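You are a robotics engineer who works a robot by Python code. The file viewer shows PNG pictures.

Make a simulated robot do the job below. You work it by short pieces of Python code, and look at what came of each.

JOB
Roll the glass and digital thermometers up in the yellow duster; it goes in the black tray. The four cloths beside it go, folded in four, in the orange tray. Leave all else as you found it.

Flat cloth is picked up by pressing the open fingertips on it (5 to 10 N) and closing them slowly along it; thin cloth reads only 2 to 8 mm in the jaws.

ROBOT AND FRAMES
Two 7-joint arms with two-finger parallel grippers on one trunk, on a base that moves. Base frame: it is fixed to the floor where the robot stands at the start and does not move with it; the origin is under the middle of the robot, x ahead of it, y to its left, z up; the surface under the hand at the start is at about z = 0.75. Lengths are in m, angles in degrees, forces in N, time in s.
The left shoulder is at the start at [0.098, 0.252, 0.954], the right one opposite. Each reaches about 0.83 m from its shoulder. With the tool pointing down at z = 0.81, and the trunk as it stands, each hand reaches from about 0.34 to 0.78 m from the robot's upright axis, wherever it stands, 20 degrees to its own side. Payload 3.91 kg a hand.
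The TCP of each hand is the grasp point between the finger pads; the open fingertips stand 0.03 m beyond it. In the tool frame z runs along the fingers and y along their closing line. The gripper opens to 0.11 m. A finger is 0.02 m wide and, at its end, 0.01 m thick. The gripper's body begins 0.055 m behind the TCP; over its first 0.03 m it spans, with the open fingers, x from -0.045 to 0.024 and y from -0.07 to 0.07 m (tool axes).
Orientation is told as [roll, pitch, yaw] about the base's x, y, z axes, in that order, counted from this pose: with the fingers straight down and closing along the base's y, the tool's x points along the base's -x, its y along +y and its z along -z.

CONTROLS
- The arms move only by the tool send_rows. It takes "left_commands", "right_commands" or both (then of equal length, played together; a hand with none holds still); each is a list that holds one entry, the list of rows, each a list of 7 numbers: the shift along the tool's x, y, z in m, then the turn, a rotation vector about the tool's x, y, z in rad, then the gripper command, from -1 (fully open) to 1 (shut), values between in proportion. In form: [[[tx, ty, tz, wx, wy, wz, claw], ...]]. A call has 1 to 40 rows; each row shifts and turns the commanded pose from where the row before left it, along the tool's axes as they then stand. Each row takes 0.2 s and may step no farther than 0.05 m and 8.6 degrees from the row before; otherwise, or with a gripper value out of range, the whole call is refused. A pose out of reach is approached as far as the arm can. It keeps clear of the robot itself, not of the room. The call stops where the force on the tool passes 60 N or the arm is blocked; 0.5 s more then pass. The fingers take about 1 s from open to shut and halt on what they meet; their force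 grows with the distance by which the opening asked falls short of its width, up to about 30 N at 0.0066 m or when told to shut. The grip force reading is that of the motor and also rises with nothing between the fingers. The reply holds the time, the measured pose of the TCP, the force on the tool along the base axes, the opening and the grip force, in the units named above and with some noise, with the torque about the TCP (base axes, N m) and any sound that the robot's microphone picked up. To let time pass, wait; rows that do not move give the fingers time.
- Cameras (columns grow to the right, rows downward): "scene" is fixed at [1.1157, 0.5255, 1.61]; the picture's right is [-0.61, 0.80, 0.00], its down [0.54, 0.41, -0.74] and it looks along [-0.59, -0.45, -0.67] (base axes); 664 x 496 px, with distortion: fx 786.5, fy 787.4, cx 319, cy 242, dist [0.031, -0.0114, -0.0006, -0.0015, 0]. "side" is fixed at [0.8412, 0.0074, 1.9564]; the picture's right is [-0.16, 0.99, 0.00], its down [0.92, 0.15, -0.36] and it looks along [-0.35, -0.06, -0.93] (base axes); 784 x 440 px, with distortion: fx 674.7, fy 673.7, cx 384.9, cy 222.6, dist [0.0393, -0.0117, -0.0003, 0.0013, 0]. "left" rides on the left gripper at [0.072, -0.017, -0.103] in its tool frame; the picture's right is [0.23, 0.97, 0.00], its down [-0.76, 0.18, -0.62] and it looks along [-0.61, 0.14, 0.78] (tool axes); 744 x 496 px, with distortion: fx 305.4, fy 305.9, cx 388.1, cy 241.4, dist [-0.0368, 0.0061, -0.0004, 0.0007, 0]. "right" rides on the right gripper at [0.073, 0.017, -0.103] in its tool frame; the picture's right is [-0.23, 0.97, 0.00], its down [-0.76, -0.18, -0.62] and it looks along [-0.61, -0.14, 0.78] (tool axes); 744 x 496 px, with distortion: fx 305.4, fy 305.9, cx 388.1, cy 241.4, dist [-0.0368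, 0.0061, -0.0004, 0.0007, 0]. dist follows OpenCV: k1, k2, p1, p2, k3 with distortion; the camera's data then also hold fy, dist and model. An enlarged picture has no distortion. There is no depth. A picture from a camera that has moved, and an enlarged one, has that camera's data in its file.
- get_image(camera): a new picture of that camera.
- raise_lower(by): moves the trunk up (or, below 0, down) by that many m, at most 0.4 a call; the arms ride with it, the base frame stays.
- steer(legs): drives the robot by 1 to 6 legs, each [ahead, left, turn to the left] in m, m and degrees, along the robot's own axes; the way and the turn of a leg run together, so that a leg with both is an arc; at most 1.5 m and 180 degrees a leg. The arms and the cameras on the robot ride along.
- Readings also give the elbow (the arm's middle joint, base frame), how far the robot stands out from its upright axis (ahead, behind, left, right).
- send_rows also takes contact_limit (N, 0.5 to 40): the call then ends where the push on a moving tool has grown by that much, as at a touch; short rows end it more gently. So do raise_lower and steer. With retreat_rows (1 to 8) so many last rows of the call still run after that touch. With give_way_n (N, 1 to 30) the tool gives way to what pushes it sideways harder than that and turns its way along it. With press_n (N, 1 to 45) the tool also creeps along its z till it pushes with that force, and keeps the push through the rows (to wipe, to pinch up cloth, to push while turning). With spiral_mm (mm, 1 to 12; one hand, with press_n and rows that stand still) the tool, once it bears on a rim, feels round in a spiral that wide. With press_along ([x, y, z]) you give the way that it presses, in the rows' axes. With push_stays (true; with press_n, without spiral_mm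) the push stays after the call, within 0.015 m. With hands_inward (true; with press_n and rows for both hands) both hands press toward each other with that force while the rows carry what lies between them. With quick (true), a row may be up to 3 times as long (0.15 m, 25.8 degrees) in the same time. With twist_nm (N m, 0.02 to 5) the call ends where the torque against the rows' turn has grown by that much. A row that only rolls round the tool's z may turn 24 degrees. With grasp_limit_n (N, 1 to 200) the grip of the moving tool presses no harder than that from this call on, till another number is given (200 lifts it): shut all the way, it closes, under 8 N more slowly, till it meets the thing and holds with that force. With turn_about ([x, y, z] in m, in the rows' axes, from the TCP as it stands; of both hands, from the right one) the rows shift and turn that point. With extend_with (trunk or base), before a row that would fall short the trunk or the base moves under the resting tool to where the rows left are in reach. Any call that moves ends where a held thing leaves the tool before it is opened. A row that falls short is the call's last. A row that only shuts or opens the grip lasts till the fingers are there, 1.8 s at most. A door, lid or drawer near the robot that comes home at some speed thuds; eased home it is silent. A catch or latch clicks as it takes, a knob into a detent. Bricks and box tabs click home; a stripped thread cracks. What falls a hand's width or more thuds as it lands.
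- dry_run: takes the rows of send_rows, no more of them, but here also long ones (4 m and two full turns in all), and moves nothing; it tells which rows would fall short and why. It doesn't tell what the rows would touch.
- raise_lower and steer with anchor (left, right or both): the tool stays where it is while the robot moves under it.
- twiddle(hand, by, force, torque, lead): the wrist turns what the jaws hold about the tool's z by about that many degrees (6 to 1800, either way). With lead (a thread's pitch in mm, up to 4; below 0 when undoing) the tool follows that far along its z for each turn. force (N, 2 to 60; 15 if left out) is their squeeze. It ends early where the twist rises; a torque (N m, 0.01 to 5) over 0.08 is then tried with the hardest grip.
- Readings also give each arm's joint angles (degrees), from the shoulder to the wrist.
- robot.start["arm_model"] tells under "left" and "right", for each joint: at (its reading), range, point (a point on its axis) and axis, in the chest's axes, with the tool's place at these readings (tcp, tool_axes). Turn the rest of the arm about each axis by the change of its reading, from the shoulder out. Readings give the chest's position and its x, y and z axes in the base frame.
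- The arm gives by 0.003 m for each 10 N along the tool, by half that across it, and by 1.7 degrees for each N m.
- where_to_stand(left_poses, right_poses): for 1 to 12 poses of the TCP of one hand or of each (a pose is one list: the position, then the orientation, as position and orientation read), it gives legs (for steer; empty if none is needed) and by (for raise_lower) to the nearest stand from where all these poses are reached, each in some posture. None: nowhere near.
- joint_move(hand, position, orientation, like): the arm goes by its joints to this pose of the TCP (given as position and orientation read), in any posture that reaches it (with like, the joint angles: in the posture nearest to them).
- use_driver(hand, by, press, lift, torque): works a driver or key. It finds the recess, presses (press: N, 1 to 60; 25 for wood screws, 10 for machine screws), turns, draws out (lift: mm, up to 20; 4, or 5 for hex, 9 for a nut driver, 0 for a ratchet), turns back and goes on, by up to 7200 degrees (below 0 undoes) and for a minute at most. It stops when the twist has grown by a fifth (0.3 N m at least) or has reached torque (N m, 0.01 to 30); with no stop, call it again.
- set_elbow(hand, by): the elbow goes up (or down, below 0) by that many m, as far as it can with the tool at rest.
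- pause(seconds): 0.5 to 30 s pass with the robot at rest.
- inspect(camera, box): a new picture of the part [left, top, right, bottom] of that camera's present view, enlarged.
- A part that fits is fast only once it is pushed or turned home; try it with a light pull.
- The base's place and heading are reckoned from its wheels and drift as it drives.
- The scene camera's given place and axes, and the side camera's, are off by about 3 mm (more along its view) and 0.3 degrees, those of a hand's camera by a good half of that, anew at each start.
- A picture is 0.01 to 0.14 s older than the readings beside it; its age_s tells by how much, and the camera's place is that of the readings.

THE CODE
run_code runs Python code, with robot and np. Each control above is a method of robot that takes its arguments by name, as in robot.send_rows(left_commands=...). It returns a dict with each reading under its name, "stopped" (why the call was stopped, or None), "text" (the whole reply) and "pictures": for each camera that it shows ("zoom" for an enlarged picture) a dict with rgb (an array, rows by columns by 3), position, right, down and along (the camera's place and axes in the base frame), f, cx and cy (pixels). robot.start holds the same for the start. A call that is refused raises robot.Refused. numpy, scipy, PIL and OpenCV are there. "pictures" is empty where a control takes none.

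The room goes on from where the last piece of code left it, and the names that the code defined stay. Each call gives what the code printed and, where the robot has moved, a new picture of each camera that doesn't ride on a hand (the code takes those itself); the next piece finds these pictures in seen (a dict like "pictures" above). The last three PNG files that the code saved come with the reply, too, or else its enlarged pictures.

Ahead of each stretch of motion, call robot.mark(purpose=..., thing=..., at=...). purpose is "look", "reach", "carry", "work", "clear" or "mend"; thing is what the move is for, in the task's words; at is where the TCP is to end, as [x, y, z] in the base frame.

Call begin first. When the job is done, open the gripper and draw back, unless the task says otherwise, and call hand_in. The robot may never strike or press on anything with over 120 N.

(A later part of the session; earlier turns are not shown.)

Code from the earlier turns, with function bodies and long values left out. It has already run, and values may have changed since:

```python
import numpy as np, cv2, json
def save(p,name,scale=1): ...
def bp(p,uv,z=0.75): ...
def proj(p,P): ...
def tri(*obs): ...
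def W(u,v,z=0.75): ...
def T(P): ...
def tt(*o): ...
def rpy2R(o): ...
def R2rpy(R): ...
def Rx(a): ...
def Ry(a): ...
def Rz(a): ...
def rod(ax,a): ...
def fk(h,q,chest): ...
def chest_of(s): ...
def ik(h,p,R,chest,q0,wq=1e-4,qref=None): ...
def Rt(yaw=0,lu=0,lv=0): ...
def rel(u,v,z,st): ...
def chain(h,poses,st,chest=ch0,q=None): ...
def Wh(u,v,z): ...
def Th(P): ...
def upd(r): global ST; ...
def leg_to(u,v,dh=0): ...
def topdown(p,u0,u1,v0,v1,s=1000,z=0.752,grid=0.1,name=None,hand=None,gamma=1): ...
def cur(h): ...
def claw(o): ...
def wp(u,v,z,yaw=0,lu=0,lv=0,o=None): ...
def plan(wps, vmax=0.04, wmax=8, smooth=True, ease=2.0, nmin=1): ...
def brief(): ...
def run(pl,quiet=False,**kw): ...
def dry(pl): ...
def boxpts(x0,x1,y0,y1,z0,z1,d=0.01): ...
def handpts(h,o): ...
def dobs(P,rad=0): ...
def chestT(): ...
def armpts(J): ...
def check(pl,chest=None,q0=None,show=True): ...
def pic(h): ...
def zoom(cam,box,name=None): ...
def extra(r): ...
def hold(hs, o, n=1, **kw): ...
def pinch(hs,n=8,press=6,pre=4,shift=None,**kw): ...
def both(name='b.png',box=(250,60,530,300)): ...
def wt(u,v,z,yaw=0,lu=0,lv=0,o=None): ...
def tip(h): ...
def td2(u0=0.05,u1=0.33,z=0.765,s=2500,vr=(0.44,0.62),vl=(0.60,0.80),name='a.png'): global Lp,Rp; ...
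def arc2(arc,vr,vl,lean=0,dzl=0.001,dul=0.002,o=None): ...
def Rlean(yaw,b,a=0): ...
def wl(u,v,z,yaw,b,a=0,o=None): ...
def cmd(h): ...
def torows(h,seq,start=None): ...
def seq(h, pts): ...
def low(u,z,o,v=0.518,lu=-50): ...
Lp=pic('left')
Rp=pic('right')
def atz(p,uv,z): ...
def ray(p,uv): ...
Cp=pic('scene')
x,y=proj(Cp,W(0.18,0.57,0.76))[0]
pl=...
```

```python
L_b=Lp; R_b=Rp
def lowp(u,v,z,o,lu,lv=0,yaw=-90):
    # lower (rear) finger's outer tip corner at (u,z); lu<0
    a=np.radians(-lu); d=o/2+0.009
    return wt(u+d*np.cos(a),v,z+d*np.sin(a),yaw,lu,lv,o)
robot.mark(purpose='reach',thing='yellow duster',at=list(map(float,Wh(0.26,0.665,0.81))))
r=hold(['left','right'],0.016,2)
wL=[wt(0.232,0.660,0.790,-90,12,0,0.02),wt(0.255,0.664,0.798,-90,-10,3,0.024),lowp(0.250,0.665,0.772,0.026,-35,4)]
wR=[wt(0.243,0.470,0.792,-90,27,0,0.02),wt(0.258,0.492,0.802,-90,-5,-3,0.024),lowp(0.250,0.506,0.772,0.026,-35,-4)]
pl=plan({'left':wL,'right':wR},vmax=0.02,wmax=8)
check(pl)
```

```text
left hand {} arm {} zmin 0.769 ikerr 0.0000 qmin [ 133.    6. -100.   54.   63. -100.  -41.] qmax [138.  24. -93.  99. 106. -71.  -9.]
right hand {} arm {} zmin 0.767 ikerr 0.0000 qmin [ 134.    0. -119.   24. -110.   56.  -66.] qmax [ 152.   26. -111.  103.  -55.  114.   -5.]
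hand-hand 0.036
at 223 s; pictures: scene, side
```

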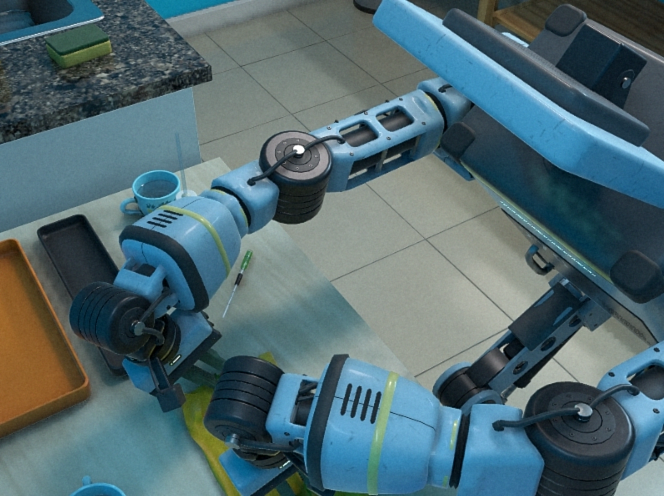

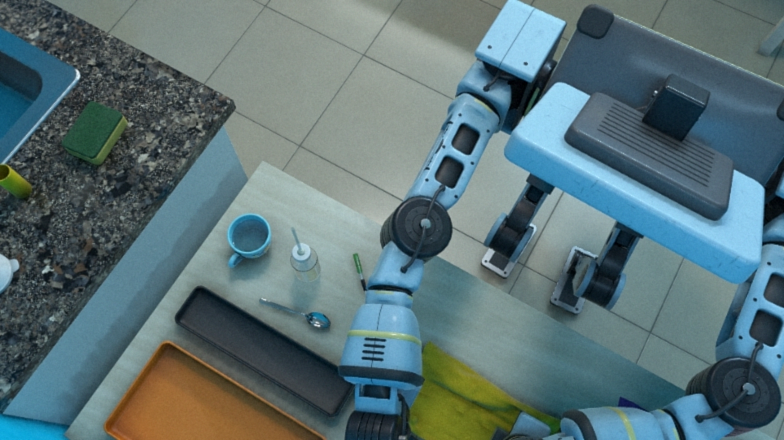

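```python
r=run(pl)
td2(0.14,0.33,0.76,3500,(0.45,0.58),(0.60,0.74))
both()
```

```text
rows 12 t 225.8
L uvz [0.2515 0.667  0.8091] rpy [ 35.   -3.5 -92.4] F [1.6, -0.4, -0.8] open 0.0269 grip 0.1 q [ 140   23 -103   99   65  -69   -8] elb [0.03 0.96 1.01]
R uvz [0.2501 0.5035 0.8084] rpy [ 35.2   3.7 -87.8] F [-0.4, 0.0, 0.4] open 0.0244 grip 0.0 q [ 147   28 -113  104 -112   60   -7] elb [0.01 0.22 1.04]
at 226 s; pictures: scene, side, a.png, b.png
```

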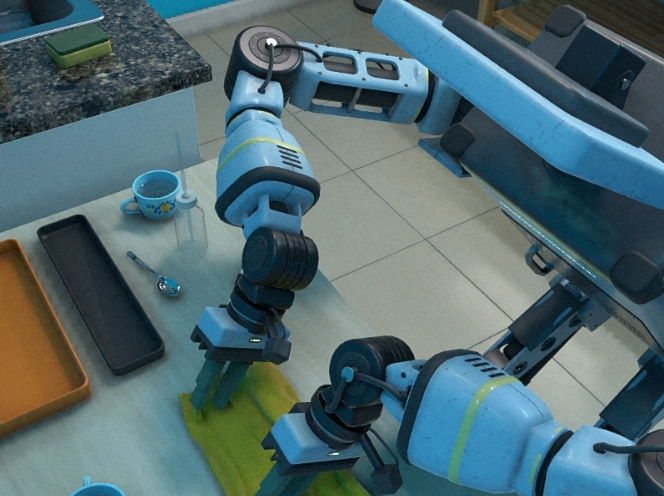

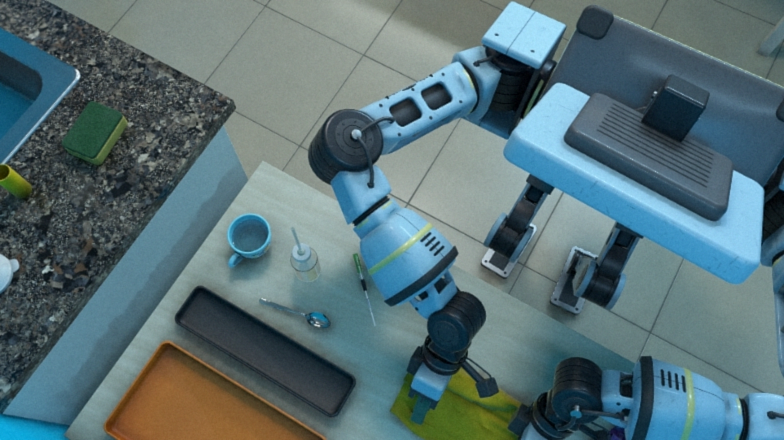

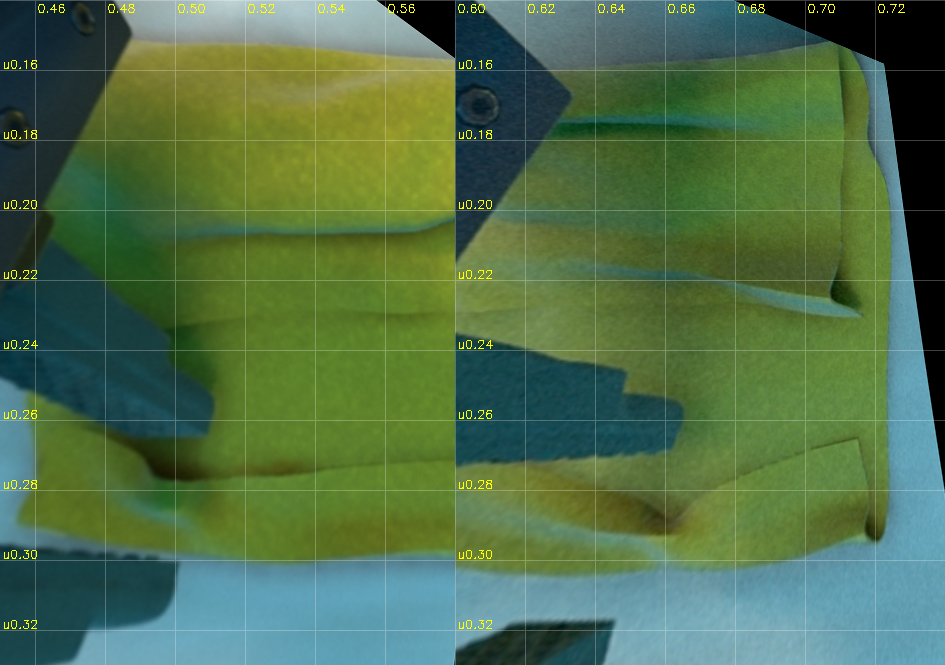

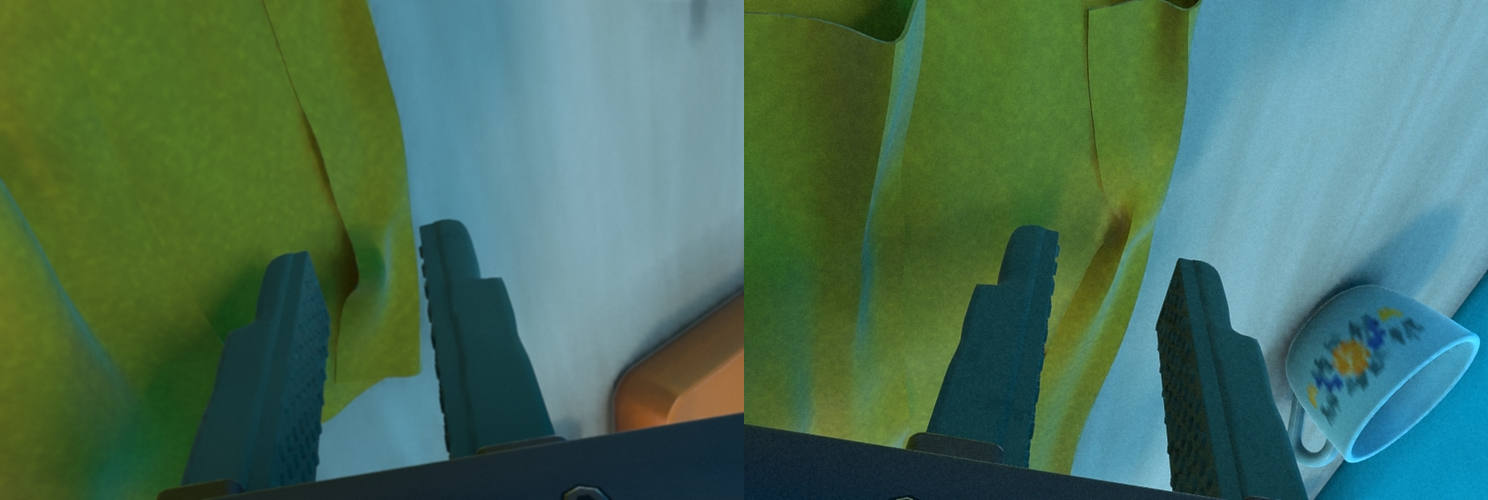

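```python
zl=zoom('left',[340,90,450,260],'z1.png')
zr=zoom('right',[330,100,440,260],'z2.png')
```

```text
at 226 s; pictures: z1.png, z2.png
```

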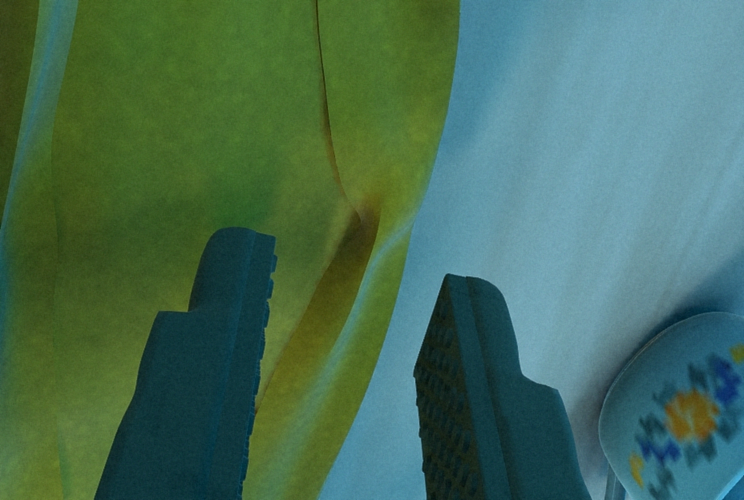

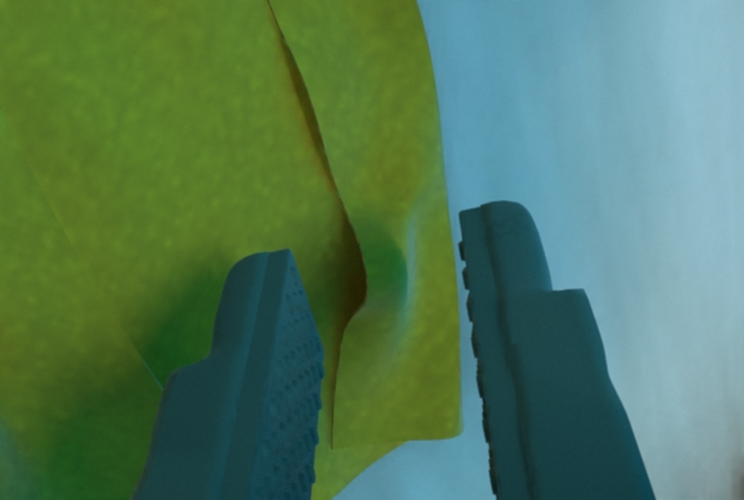

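```python
def rin(u,v,z,o,lu,lv=0,yaw=-90):
    # rear finger's inner tip corner at (u,z)
    a=np.radians(-lu); d=o/2
    return wt(u+d*np.cos(a),v,z+d*np.sin(a),yaw,lu,lv,o)
for uv in [(322,100),(335,170),(360,215)]: print('L',np.round(Th(bp(zl,uv,0.761)),4))
for uv in [(300,80),(335,185),(362,265),(365,300),(345,330),(333,440)]: print('R',np.round(Th(bp(zr,uv,0.762)),4))
wL=[rin(0.258,0.684,0.772,0.04,-15,1),rin(0.258,0.690,0.7625,0.046,-5,0)]
wR=[rin(0.262,0.507,0.770,0.028,-29,-1),rin(0.263,0.507,0.7645,0.030,-25,0)]
pl=plan({'left':wL,'right':wR},vmax=0.015,wmax=7)
check(pl)
r=run(pl)
pl=plan({'left':[rin(0.258,0.690,0.7565,0.046,-5,0)]},vmax=0.0015,ease=1.0)
r=run(pl,contact_limit=1.5); print(r['stopped'])
pl=plan({'right':[rin(0.263,0.507,0.7575,0.030,-25,0)]},vmax=0.0015,ease=1.0)
r=run(pl,contact_limit=1.5); print(r['stopped'])
print(tip('left'),tip('right'))
both()
```

```text
L [0.272  0.6882 0.761 ]
L [0.2782 0.6749 0.761 ]
L [0.2869 0.6646 0.761 ]
R [0.2741 0.5349 0.762 ]
R [0.2752 0.5166 0.762 ]
R [0.2762 0.5008 0.762 ]
R [0.275  0.4942 0.762 ]
R [0.2693 0.4906 0.762 ]
R [0.2603 0.4705 0.762 ]
left hand {} arm {} zmin 0.762 ikerr 0.0000 qmin [ 135.   14. -102.   66.   67.  -85.  -39.] qmax [140.  23. -97.  98.  94. -69. -10.]
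right hand {} arm {'straw': 0.079} zmin 0.760 ikerr 0.0000 qmin [ 146.   23. -113.   91. -111.   61.  -18.] qmax [ 147.   28. -112.  103.  -98.   66.   -7.]
hand-hand 0.038
rows 7 t 227.5
L uvz [0.2782 0.69   0.7945] rpy [  5.1   0.2 -90.2] F [0.5, 0.4, 0.0] open 0.0456 grip 0.1 q [135  14 -97  66  94 -85 -39] elb [0.05 0.91 0.99]
R uvz [0.2643 0.5078 0.7984] rpy [ 25.1  -0.1 -89.9] F [-0.5, 0.1, 0.2] open 0.0305 grip 0.0 q [ 146   22 -112   91  -98   65  -18] elb [0.02 0.25 1.04]
>> stopped in row 5 (left hand): the force on the tool changed by as much as was asked; the commanded pose now lies on the row's line, as far along as the tool got []
rows 6 t 229.1
L uvz [0.2783 0.6899 0.7916] rpy [  5.2   0.2 -89.7] F [0.4, 0.3, 0.2] open 0.0456 grip 0.1 q [135  14 -97  66  94 -84 -38] elb [0.05 0.91 0.99]
R uvz [0.2644 0.5076 0.7986] rpy [ 25.2  -0.1 -89.9] F [-0.5, 0.1, 0.2] open 0.0305 grip 0.0 q [ 146   23 -112   91  -98   65  -18] elb [0.02 0.25 1.04]
stopped in row 5 (left hand): the force on the tool changed by as much as was asked; the commanded pose now lies on the row's line, as far along as the tool got
>> stopped in row 6 (right hand): the force on the tool changed by as much as was asked; the commanded pose now lies on the row's line, as far along as the tool got []
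rows 7 t 230.9
L uvz [0.2783 0.69   0.7916] rpy [  5.3   0.2 -89.7] F [0.4, 0.4, 0.2] open 0.0456 grip 0.1 q [135  14 -97  66  94 -84 -38] elb [0.05 0.91 0.99]
R uvz [0.2644 0.5069 0.7947] rpy [ 25.1  -0.1 -89.9] F [-0.2, 0.5, 0.7] open 0.0305 grip 0.1 q [ 146   23 -112   92  -98   65  -18] elb [0.02 0.25 1.04]
stopped in row 6 (right hand): the force on the tool changed by as much as was asked; the commanded pose now lies on the row's line, as far along as the tool got
[0.2811 0.6901 0.7617] [0.2771 0.5069 0.7675]
at 231 s; pictures: scene, side, b.png
```

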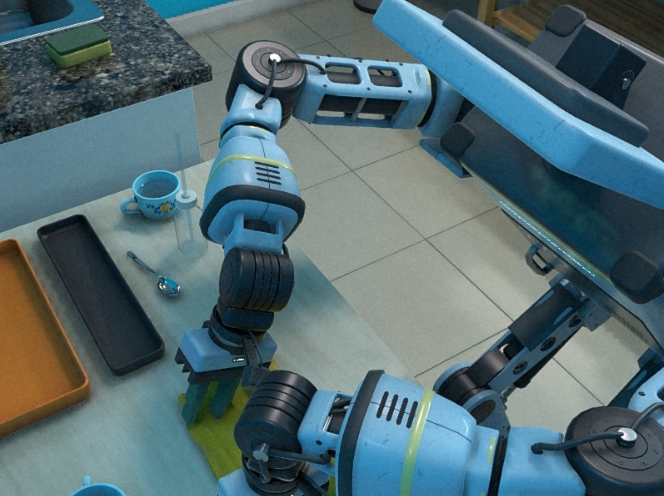

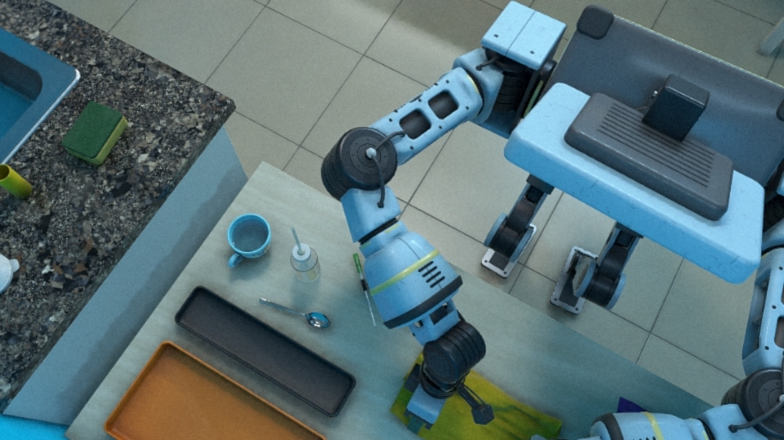

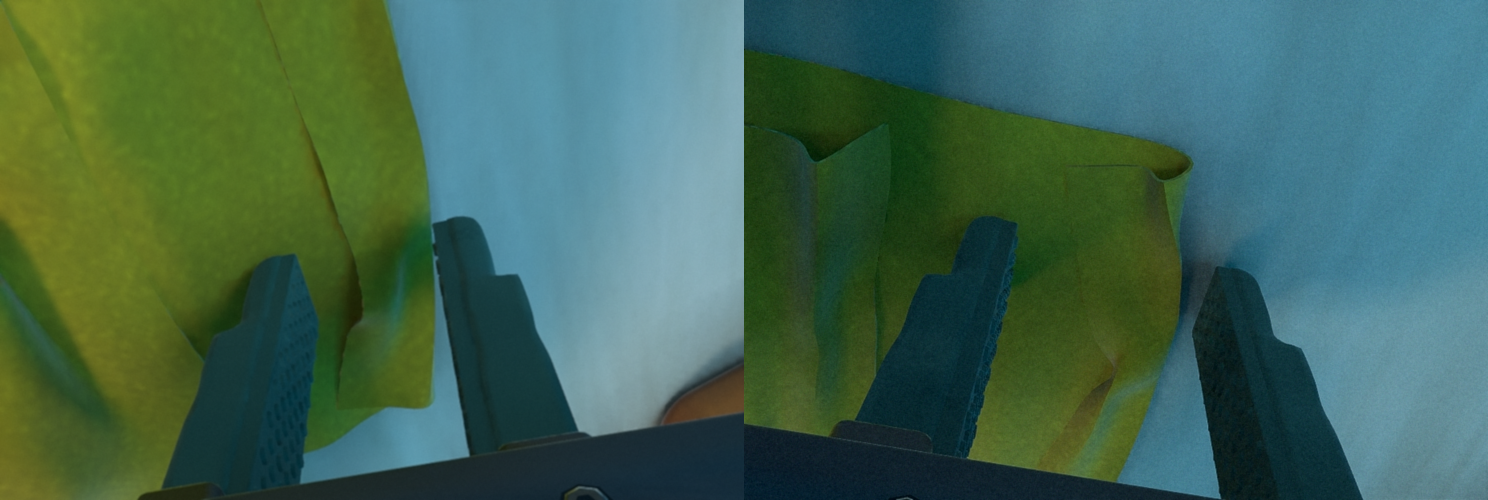

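```python
robot.mark(purpose='reach',thing='yellow duster',at=list(map(float,Wh(0.292,0.69,0.792))))
wL=[rin(0.262,0.690,0.7601,0.043,-5),rin(0.283,0.690,0.7603,0.024,-5)]
wR=[rin(0.266,0.507,0.7615,0.030,-25),rin(0.284,0.507,0.7618,0.026,-25)]
pl=plan({'left':wL,'right':wR},vmax=0.005,wmax=7,ease=1.0,nmin=5)
r=run(pl)
both()
```

```text
rows 5 t 232.1
L uvz [0.2918 0.6899 0.7914] rpy [  4.9  -0.2 -90.2] F [0.5, 0.5, -0.2] open 0.0238 grip 0.1 q [134  12 -97  60  94 -85 -42] elb [0.05 0.9  0.99]
R uvz [0.2827 0.5071 0.7945] rpy [ 24.7   0.1 -89.9] F [-0.4, 0.1, 0.4] open 0.0277 grip 0.1 q [ 144   21 -112   86  -97   65  -22] elb [0.03 0.26 1.03]
at 232 s; pictures: scene, side, b.png
```

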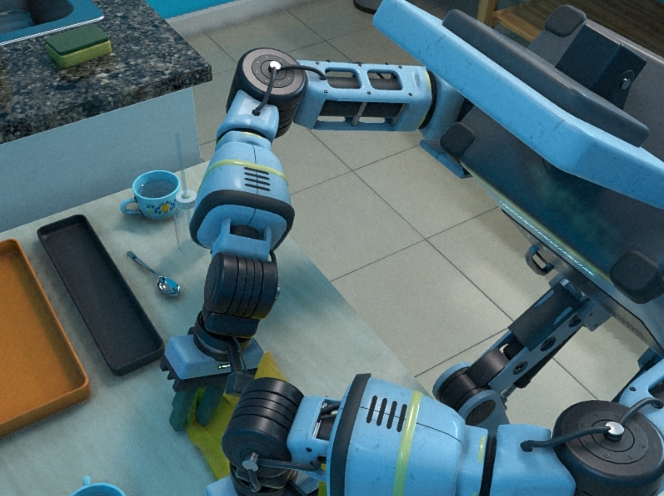

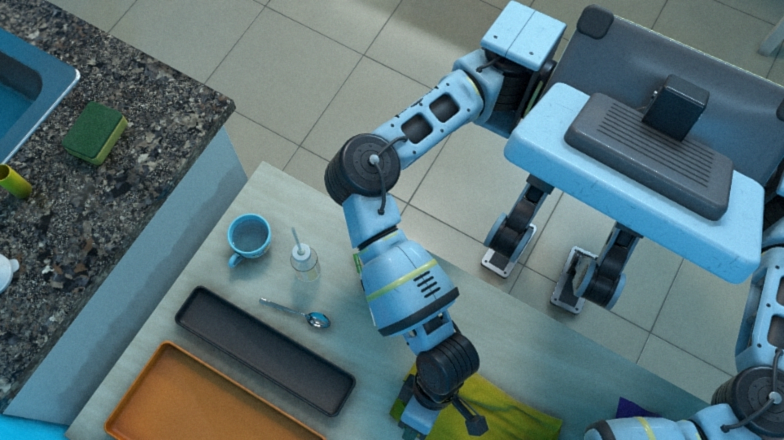

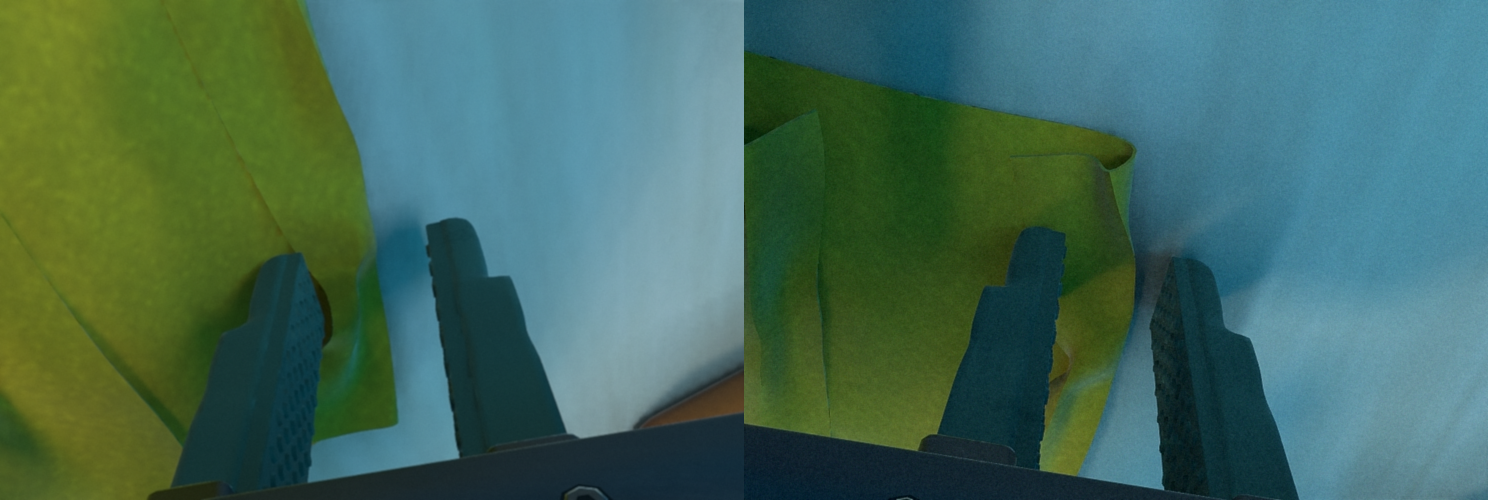

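```python
zl=zoom('left',[320,110,440,260],'z1.png')
zr=zoom('right',[320,150,440,280],'z2.png')
td2(0.20,0.33,0.76,4000,(0.45,0.57),(0.62,0.74))
```

```text
at 232 s; pictures: z1.png, z2.png, a.png
```

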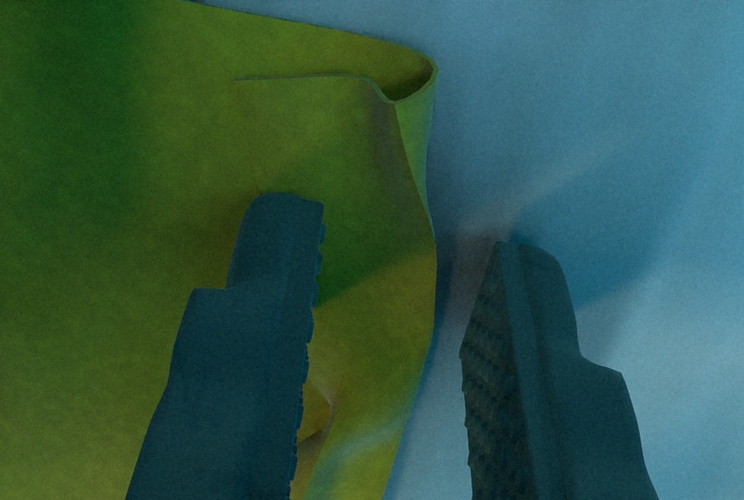

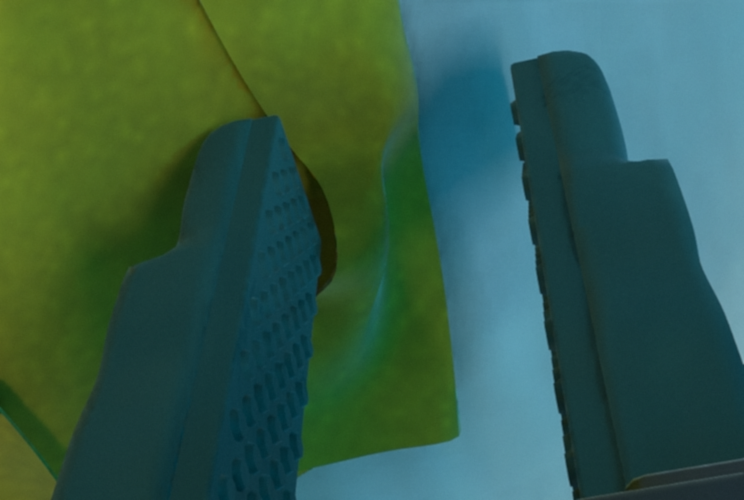

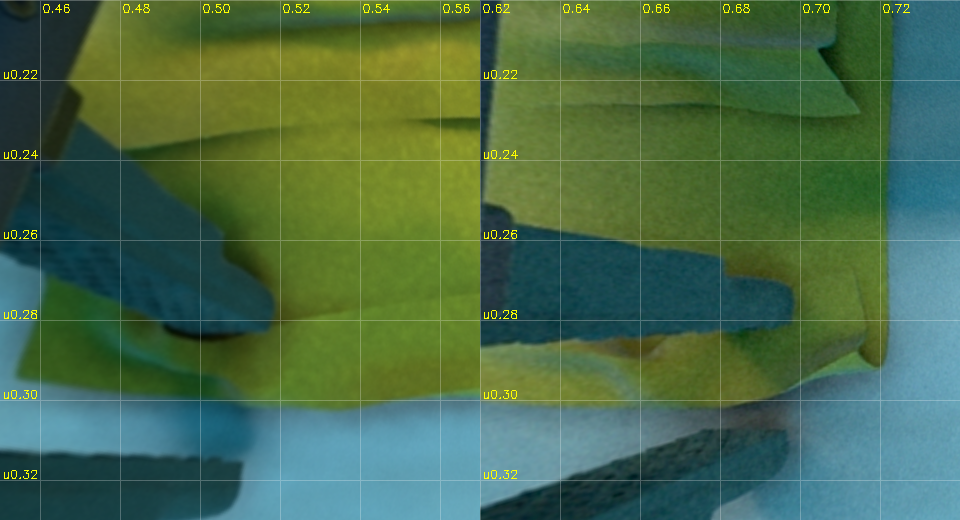

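```python
wL=[wt(0.295,0.690,0.7595,-90,-2,0,0.020),wt(0.295,0.690,0.7588,-90,0,0,0.010),wt(0.295,0.690,0.7588,-90,0,0,0.0)]
wR=[rin(0.285,0.507,0.7607,0.023,-17),rin(0.289,0.507,0.7600,0.012,-12),rin(0.295,0.507,0.7602,0.0,-12)]
pl=plan({'left':wL,'right':wR},vmax=0.005,wmax=5,ease=1.0,nmin=6)
r=run(pl,quiet=True)
r=hold(['left','right'],0.0,1); brief()
both()
```

```text
L uvz [0.2948 0.6898 0.7897] rpy [  0.4   0.2 -89.7] F [0.1, 0.9, 3.1] open 0.002 grip 17.6 q [133   8 -96  52  97 -89 -46] elb [0.05 0.88 0.98]
R uvz [0.2887 0.5074 0.7898] rpy [ 12.3  -0.1 -90.3] F [-0.5, 0.8, 1.7] open 0.0017 grip 30.0 q [ 141   17 -108   72  -84   73  -36] elb [0.04 0.29 1.02]
at 234 s; pictures: scene, side, b.png
```

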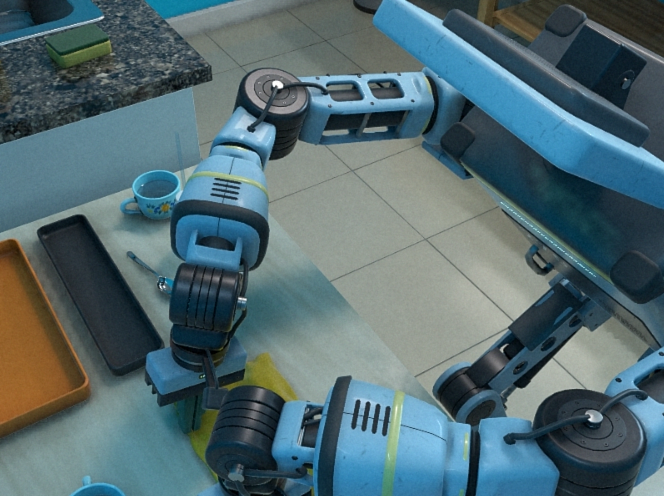

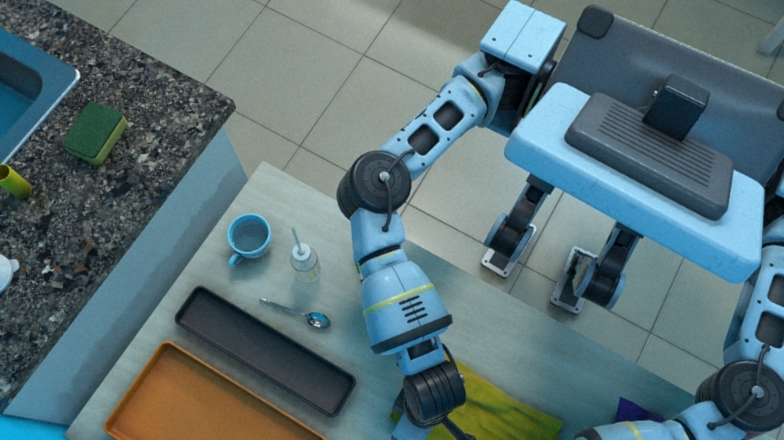

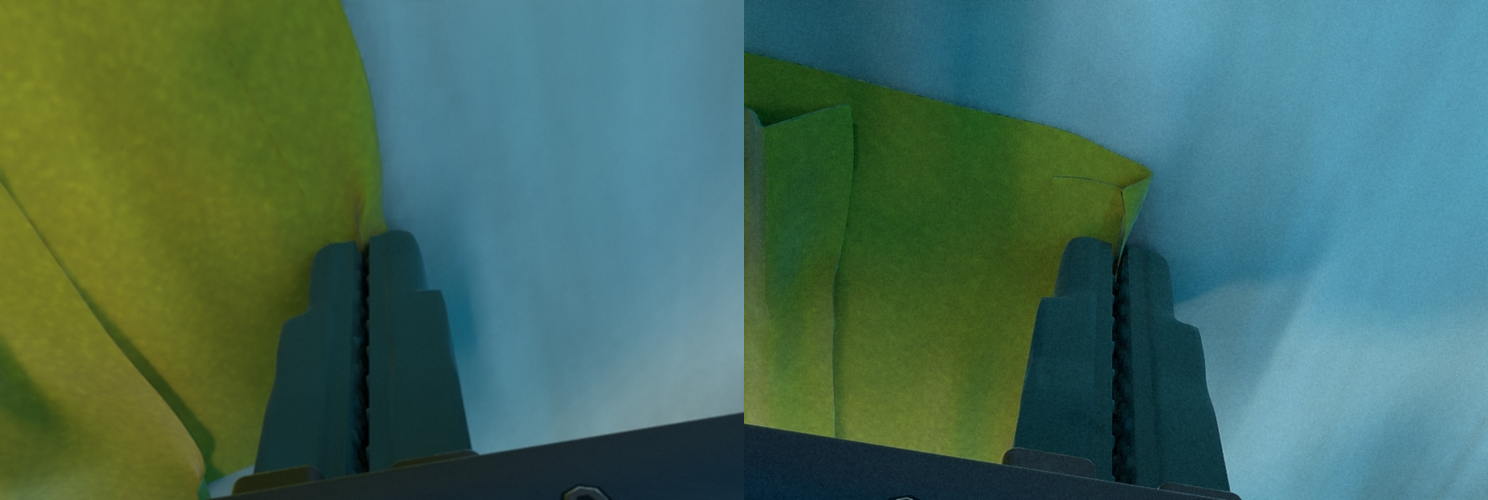

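```python
robot.mark(purpose='work',thing='yellow duster',at=list(map(float,Wh(0.115,0.69,0.80))))
arcR=[(0.284,0.790,-14),(0.255,0.826,-18),(0.203,0.843,-24),(0.162,0.830,-30),(0.137,0.802,-35)]
arcL=[(0.284,0.792,-5),(0.252,0.830,-12),(0.197,0.848,-20),(0.150,0.833,-29),(0.122,0.802,-35)]
pl=plan({'left':[wt(u,0.690,z,-90,l) for u,z,l in arcL],'right':[wt(u,0.506,z,-90,l) for u,z,l in arcR]},vmax=0.018,wmax=6)
check(pl)
r=run(pl)
td2(0.08,0.28,0.765,3500,(0.45,0.59),(0.61,0.75))
both()
```

```text
left hand {} arm {} zmin 0.764 ikerr 0.0000 qmin [ 134.    9. -100.   53.   65.  -89.  -45.] qmax [146.  29. -94. 130.  97. -85.  13.]
right hand {} arm {'straw': 0.078} zmin 0.762 ikerr 0.0000 qmin [ 141.   17. -112.   73. -113.   73.  -35.] qmax [ 156.   31. -107.  129.  -84.   75.   13.]
hand-hand 0.042
rows 16 t 238.0
L uvz [0.1054 0.6908 0.8268] rpy [ 34.8  -0.2 -90.1] F [1.9, -0.2, -1.2] open 0.002 grip 17.6 q [ 145   29 -101  130   65  -85   13] elb [0.01 0.99 1.04]
R uvz [0.1199 0.5055 0.8268] rpy [ 34.6  -0.1 -89.8] F [-0.4, 0.2, 0.3] open 0.0017 grip 30.1 q [ 149   32 -106  129 -114   80   10] elb [-0.    0.21  1.05]
at 238 s; pictures: scene, side, a.png, b.png
```

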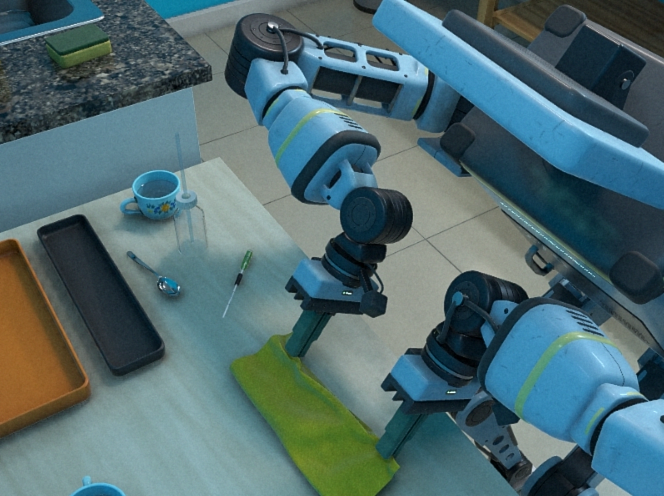

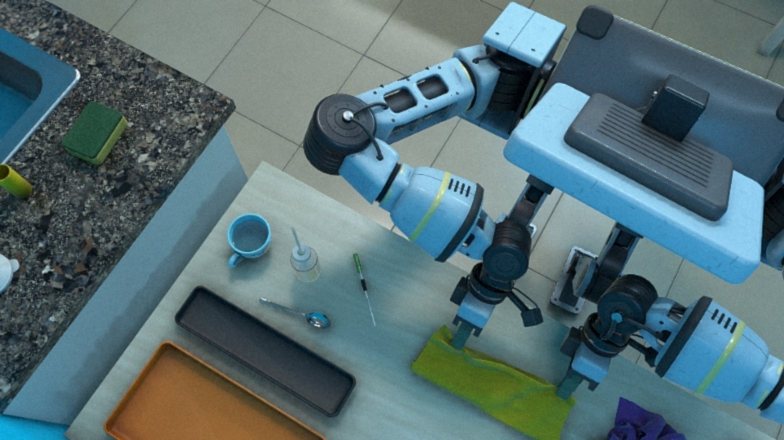

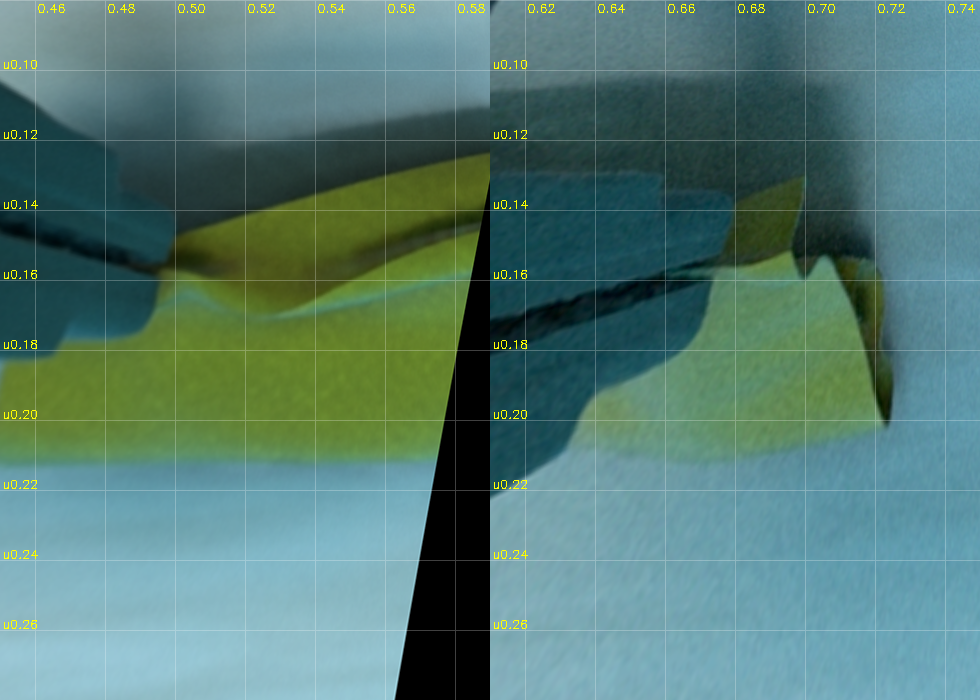

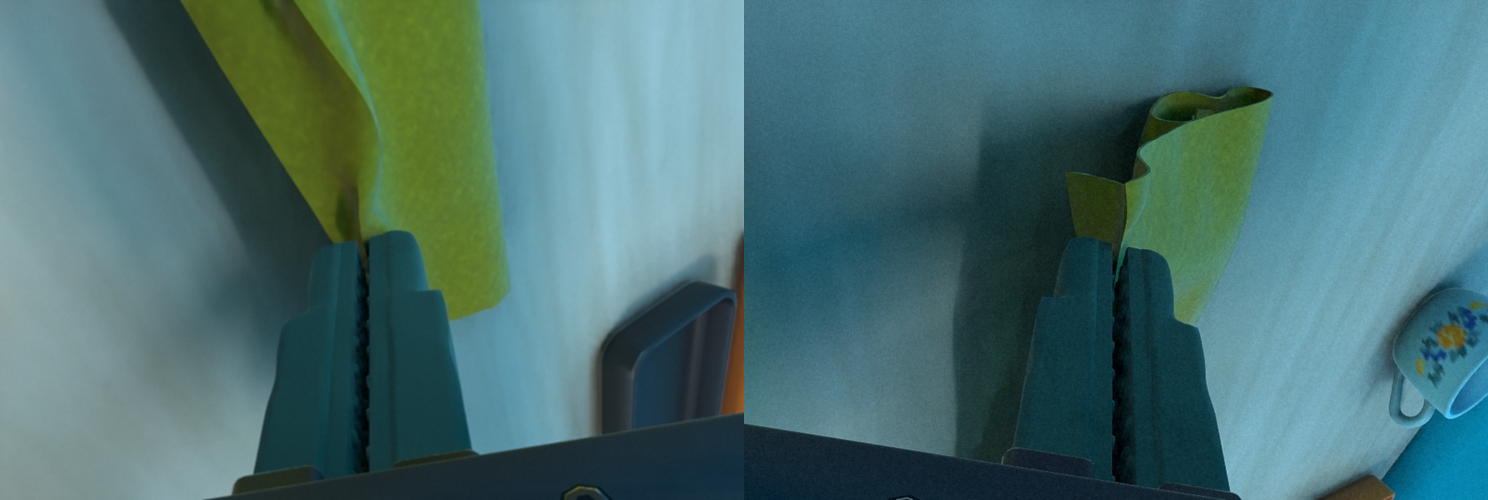

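```python
arcR=[(0.124,0.790,-37),(0.116,0.783,-38)]
arcL=[(0.110,0.790,-37),(0.101,0.783,-38)]
pl=plan({'left':[wt(u,0.690,z,-90,l) for u,z,l in arcL],'right':[wt(u,0.506,z,-90,l) for u,z,l in arcR]},vmax=0.009,wmax=6)
check(pl)
r=run(pl)
td2(0.06,0.26,0.765,3500,(0.45,0.59),(0.61,0.75))
Sp=pic('side')
topdown(Sp,0.05,0.26,0.43,0.76,s=3000,z=0.77,grid=0.02,name='s.png')
both()
```

```text
left hand {} arm {} zmin 0.777 ikerr 0.0000 qmin [ 144.   27. -104.  130.   59.  -88.   14.] qmax [ 145.   29. -101.  135.   65.  -85.   21.]
right hand {} arm {} zmin 0.777 ikerr 0.0000 qmin [ 147.   31. -108.  129. -121.   80.   11.] qmax [ 149.   32. -106.  135. -114.   83.   19.]
hand-hand 0.044
rows 6 t 239.6
L uvz [0.0827 0.6902 0.8069] rpy [ 38.1   0.3 -90.2] F [2.0, -0.4, -1.2] open 0.002 grip 17.7 q [ 144   27 -104  135   59  -88   21] elb [0.02 0.98 1.03]
R uvz [0.0982 0.506  0.8063] rpy [ 38.2   0.2 -90. ] F [-0.3, 0.2, 0.4] open 0.0017 grip 30.3 q [ 147   31 -108  135 -122   83   19] elb [0.   0.21 1.04]
at 240 s; pictures: scene, side, a.png, s.png, b.png
```

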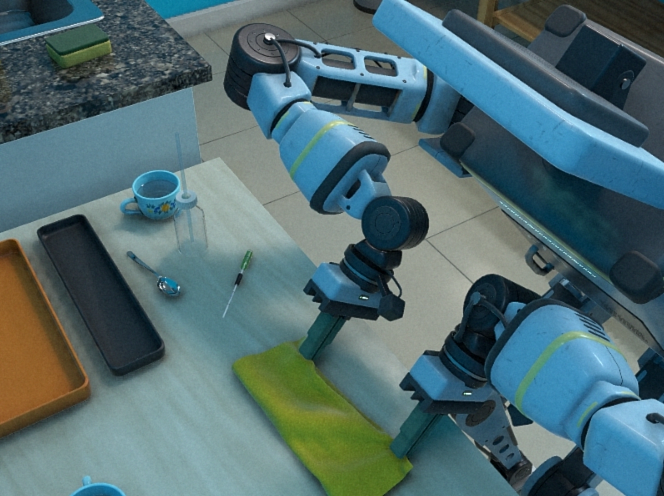

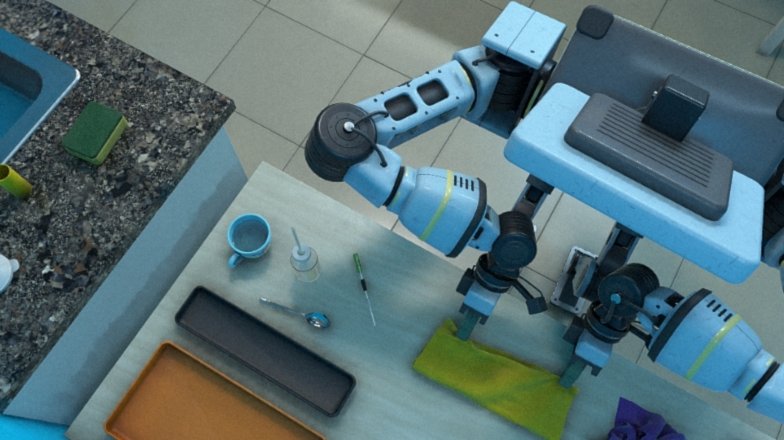

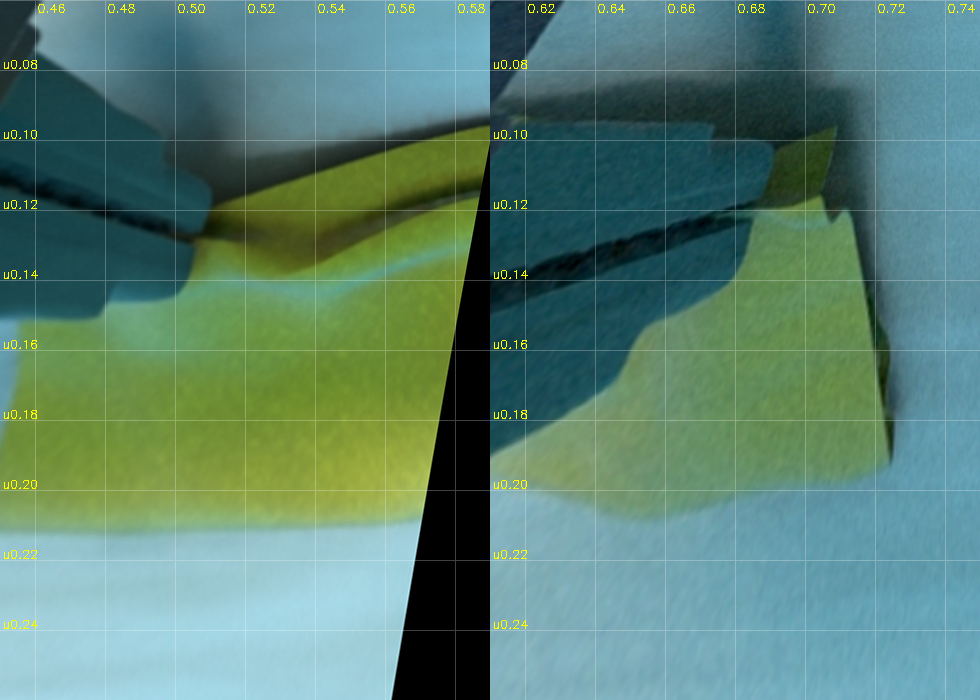

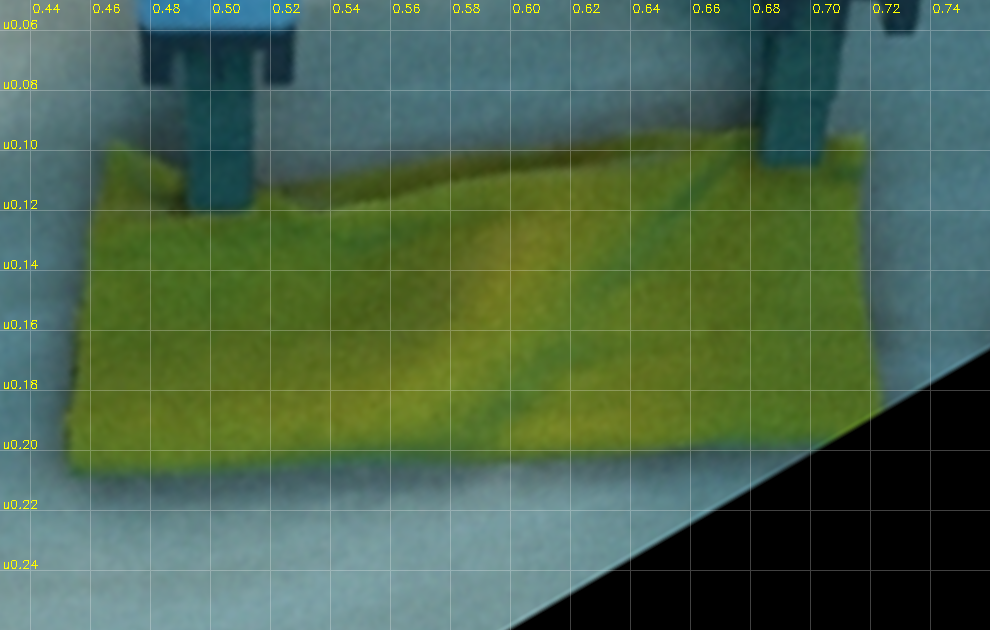

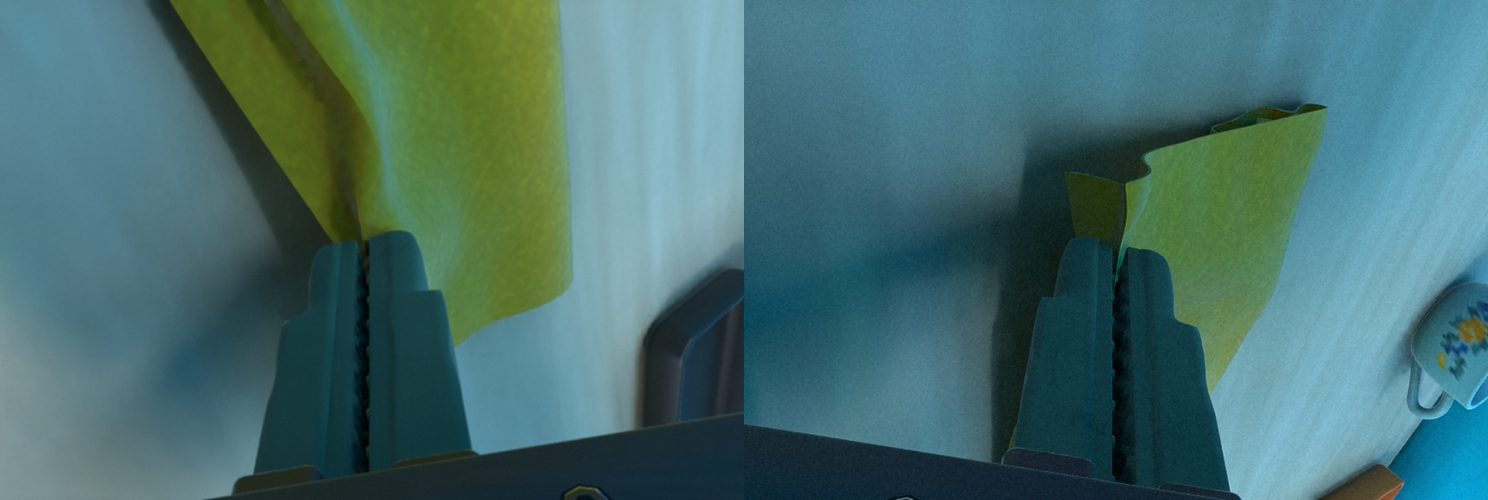

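```python
pl=plan({'left':[wt(0.103,0.690,0.775,-90,-38),wt(0.110,0.690,0.7675,-90,-36)],'right':[wt(0.118,0.506,0.775,-90,-38),wt(0.125,0.506,0.7665,-90,-36)]},vmax=0.008,wmax=6)
r=run(pl,quiet=True)
robot.mark(purpose='reach',thing='yellow duster roll',at=list(map(float,Wh(0.178,0.708,0.79))))
wL=[wt(0.110,0.690,0.7705,-90,-36,0,0.012),wt(0.105,0.692,0.785,-90,-32,0,0.02),wt(0.135,0.702,0.808,-90,-16,0,0.045),wt(0.175,0.708,0.802,-90,0,0,0.06)]
wR=[wt(0.125,0.506,0.7695,-90,-36,0,0.012),wt(0.120,0.502,0.785,-90,-32,0,0.02),wt(0.145,0.482,0.808,-90,-16,0,0.045),wt(0.179,0.468,0.802,-90,0,0,0.06)]
r=hold(['left','right'],0.009,2)
pl=plan({'left':wL,'right':wR},vmax=0.018,wmax=7)
check(pl)
r=run(pl)
td2(0.06,0.26,0.765,3500,(0.43,0.57),(0.62,0.76))
Sp=pic('side')
topdown(Sp,0.05,0.26,0.43,0.76,s=3000,z=0.77,grid=0.02,name='s.png')
both()
```

```text
left hand {} arm {} zmin 0.761 ikerr 0.0000 qmin [ 140.   26. -105.   92.   59.  -90.  -24.] qmax [145.  31. -94. 132. 100. -84.  19.]
right hand {} arm {'straw': 0.075} zmin 0.761 ikerr 0.0000 qmin [ 144.   31. -109.   94. -121.   79.  -28.] qmax [ 149.   35. -100.  132.  -77.   87.   17.]
hand-hand 0.044
rows 9 t 244.2
L uvz [0.1753 0.708  0.8325] rpy [  0.1  -0.1 -90.3] F [0.3, 0.3, 0.1] open 0.0591 grip 0.1 q [141  26 -96  92 102 -89 -24] elb [0.02 0.98 1.02]
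R uvz [0.1786 0.468  0.832 ] rpy [ -0.3   0.1 -90. ] F [-0.4, 0.4, -0.1] open 0.0591 grip 0.1 q [ 144   31 -101   94  -76   87  -28] elb [0.01 0.21 1.03]
at 244 s; pictures: scene, side, a.png, s.png, b.png
```

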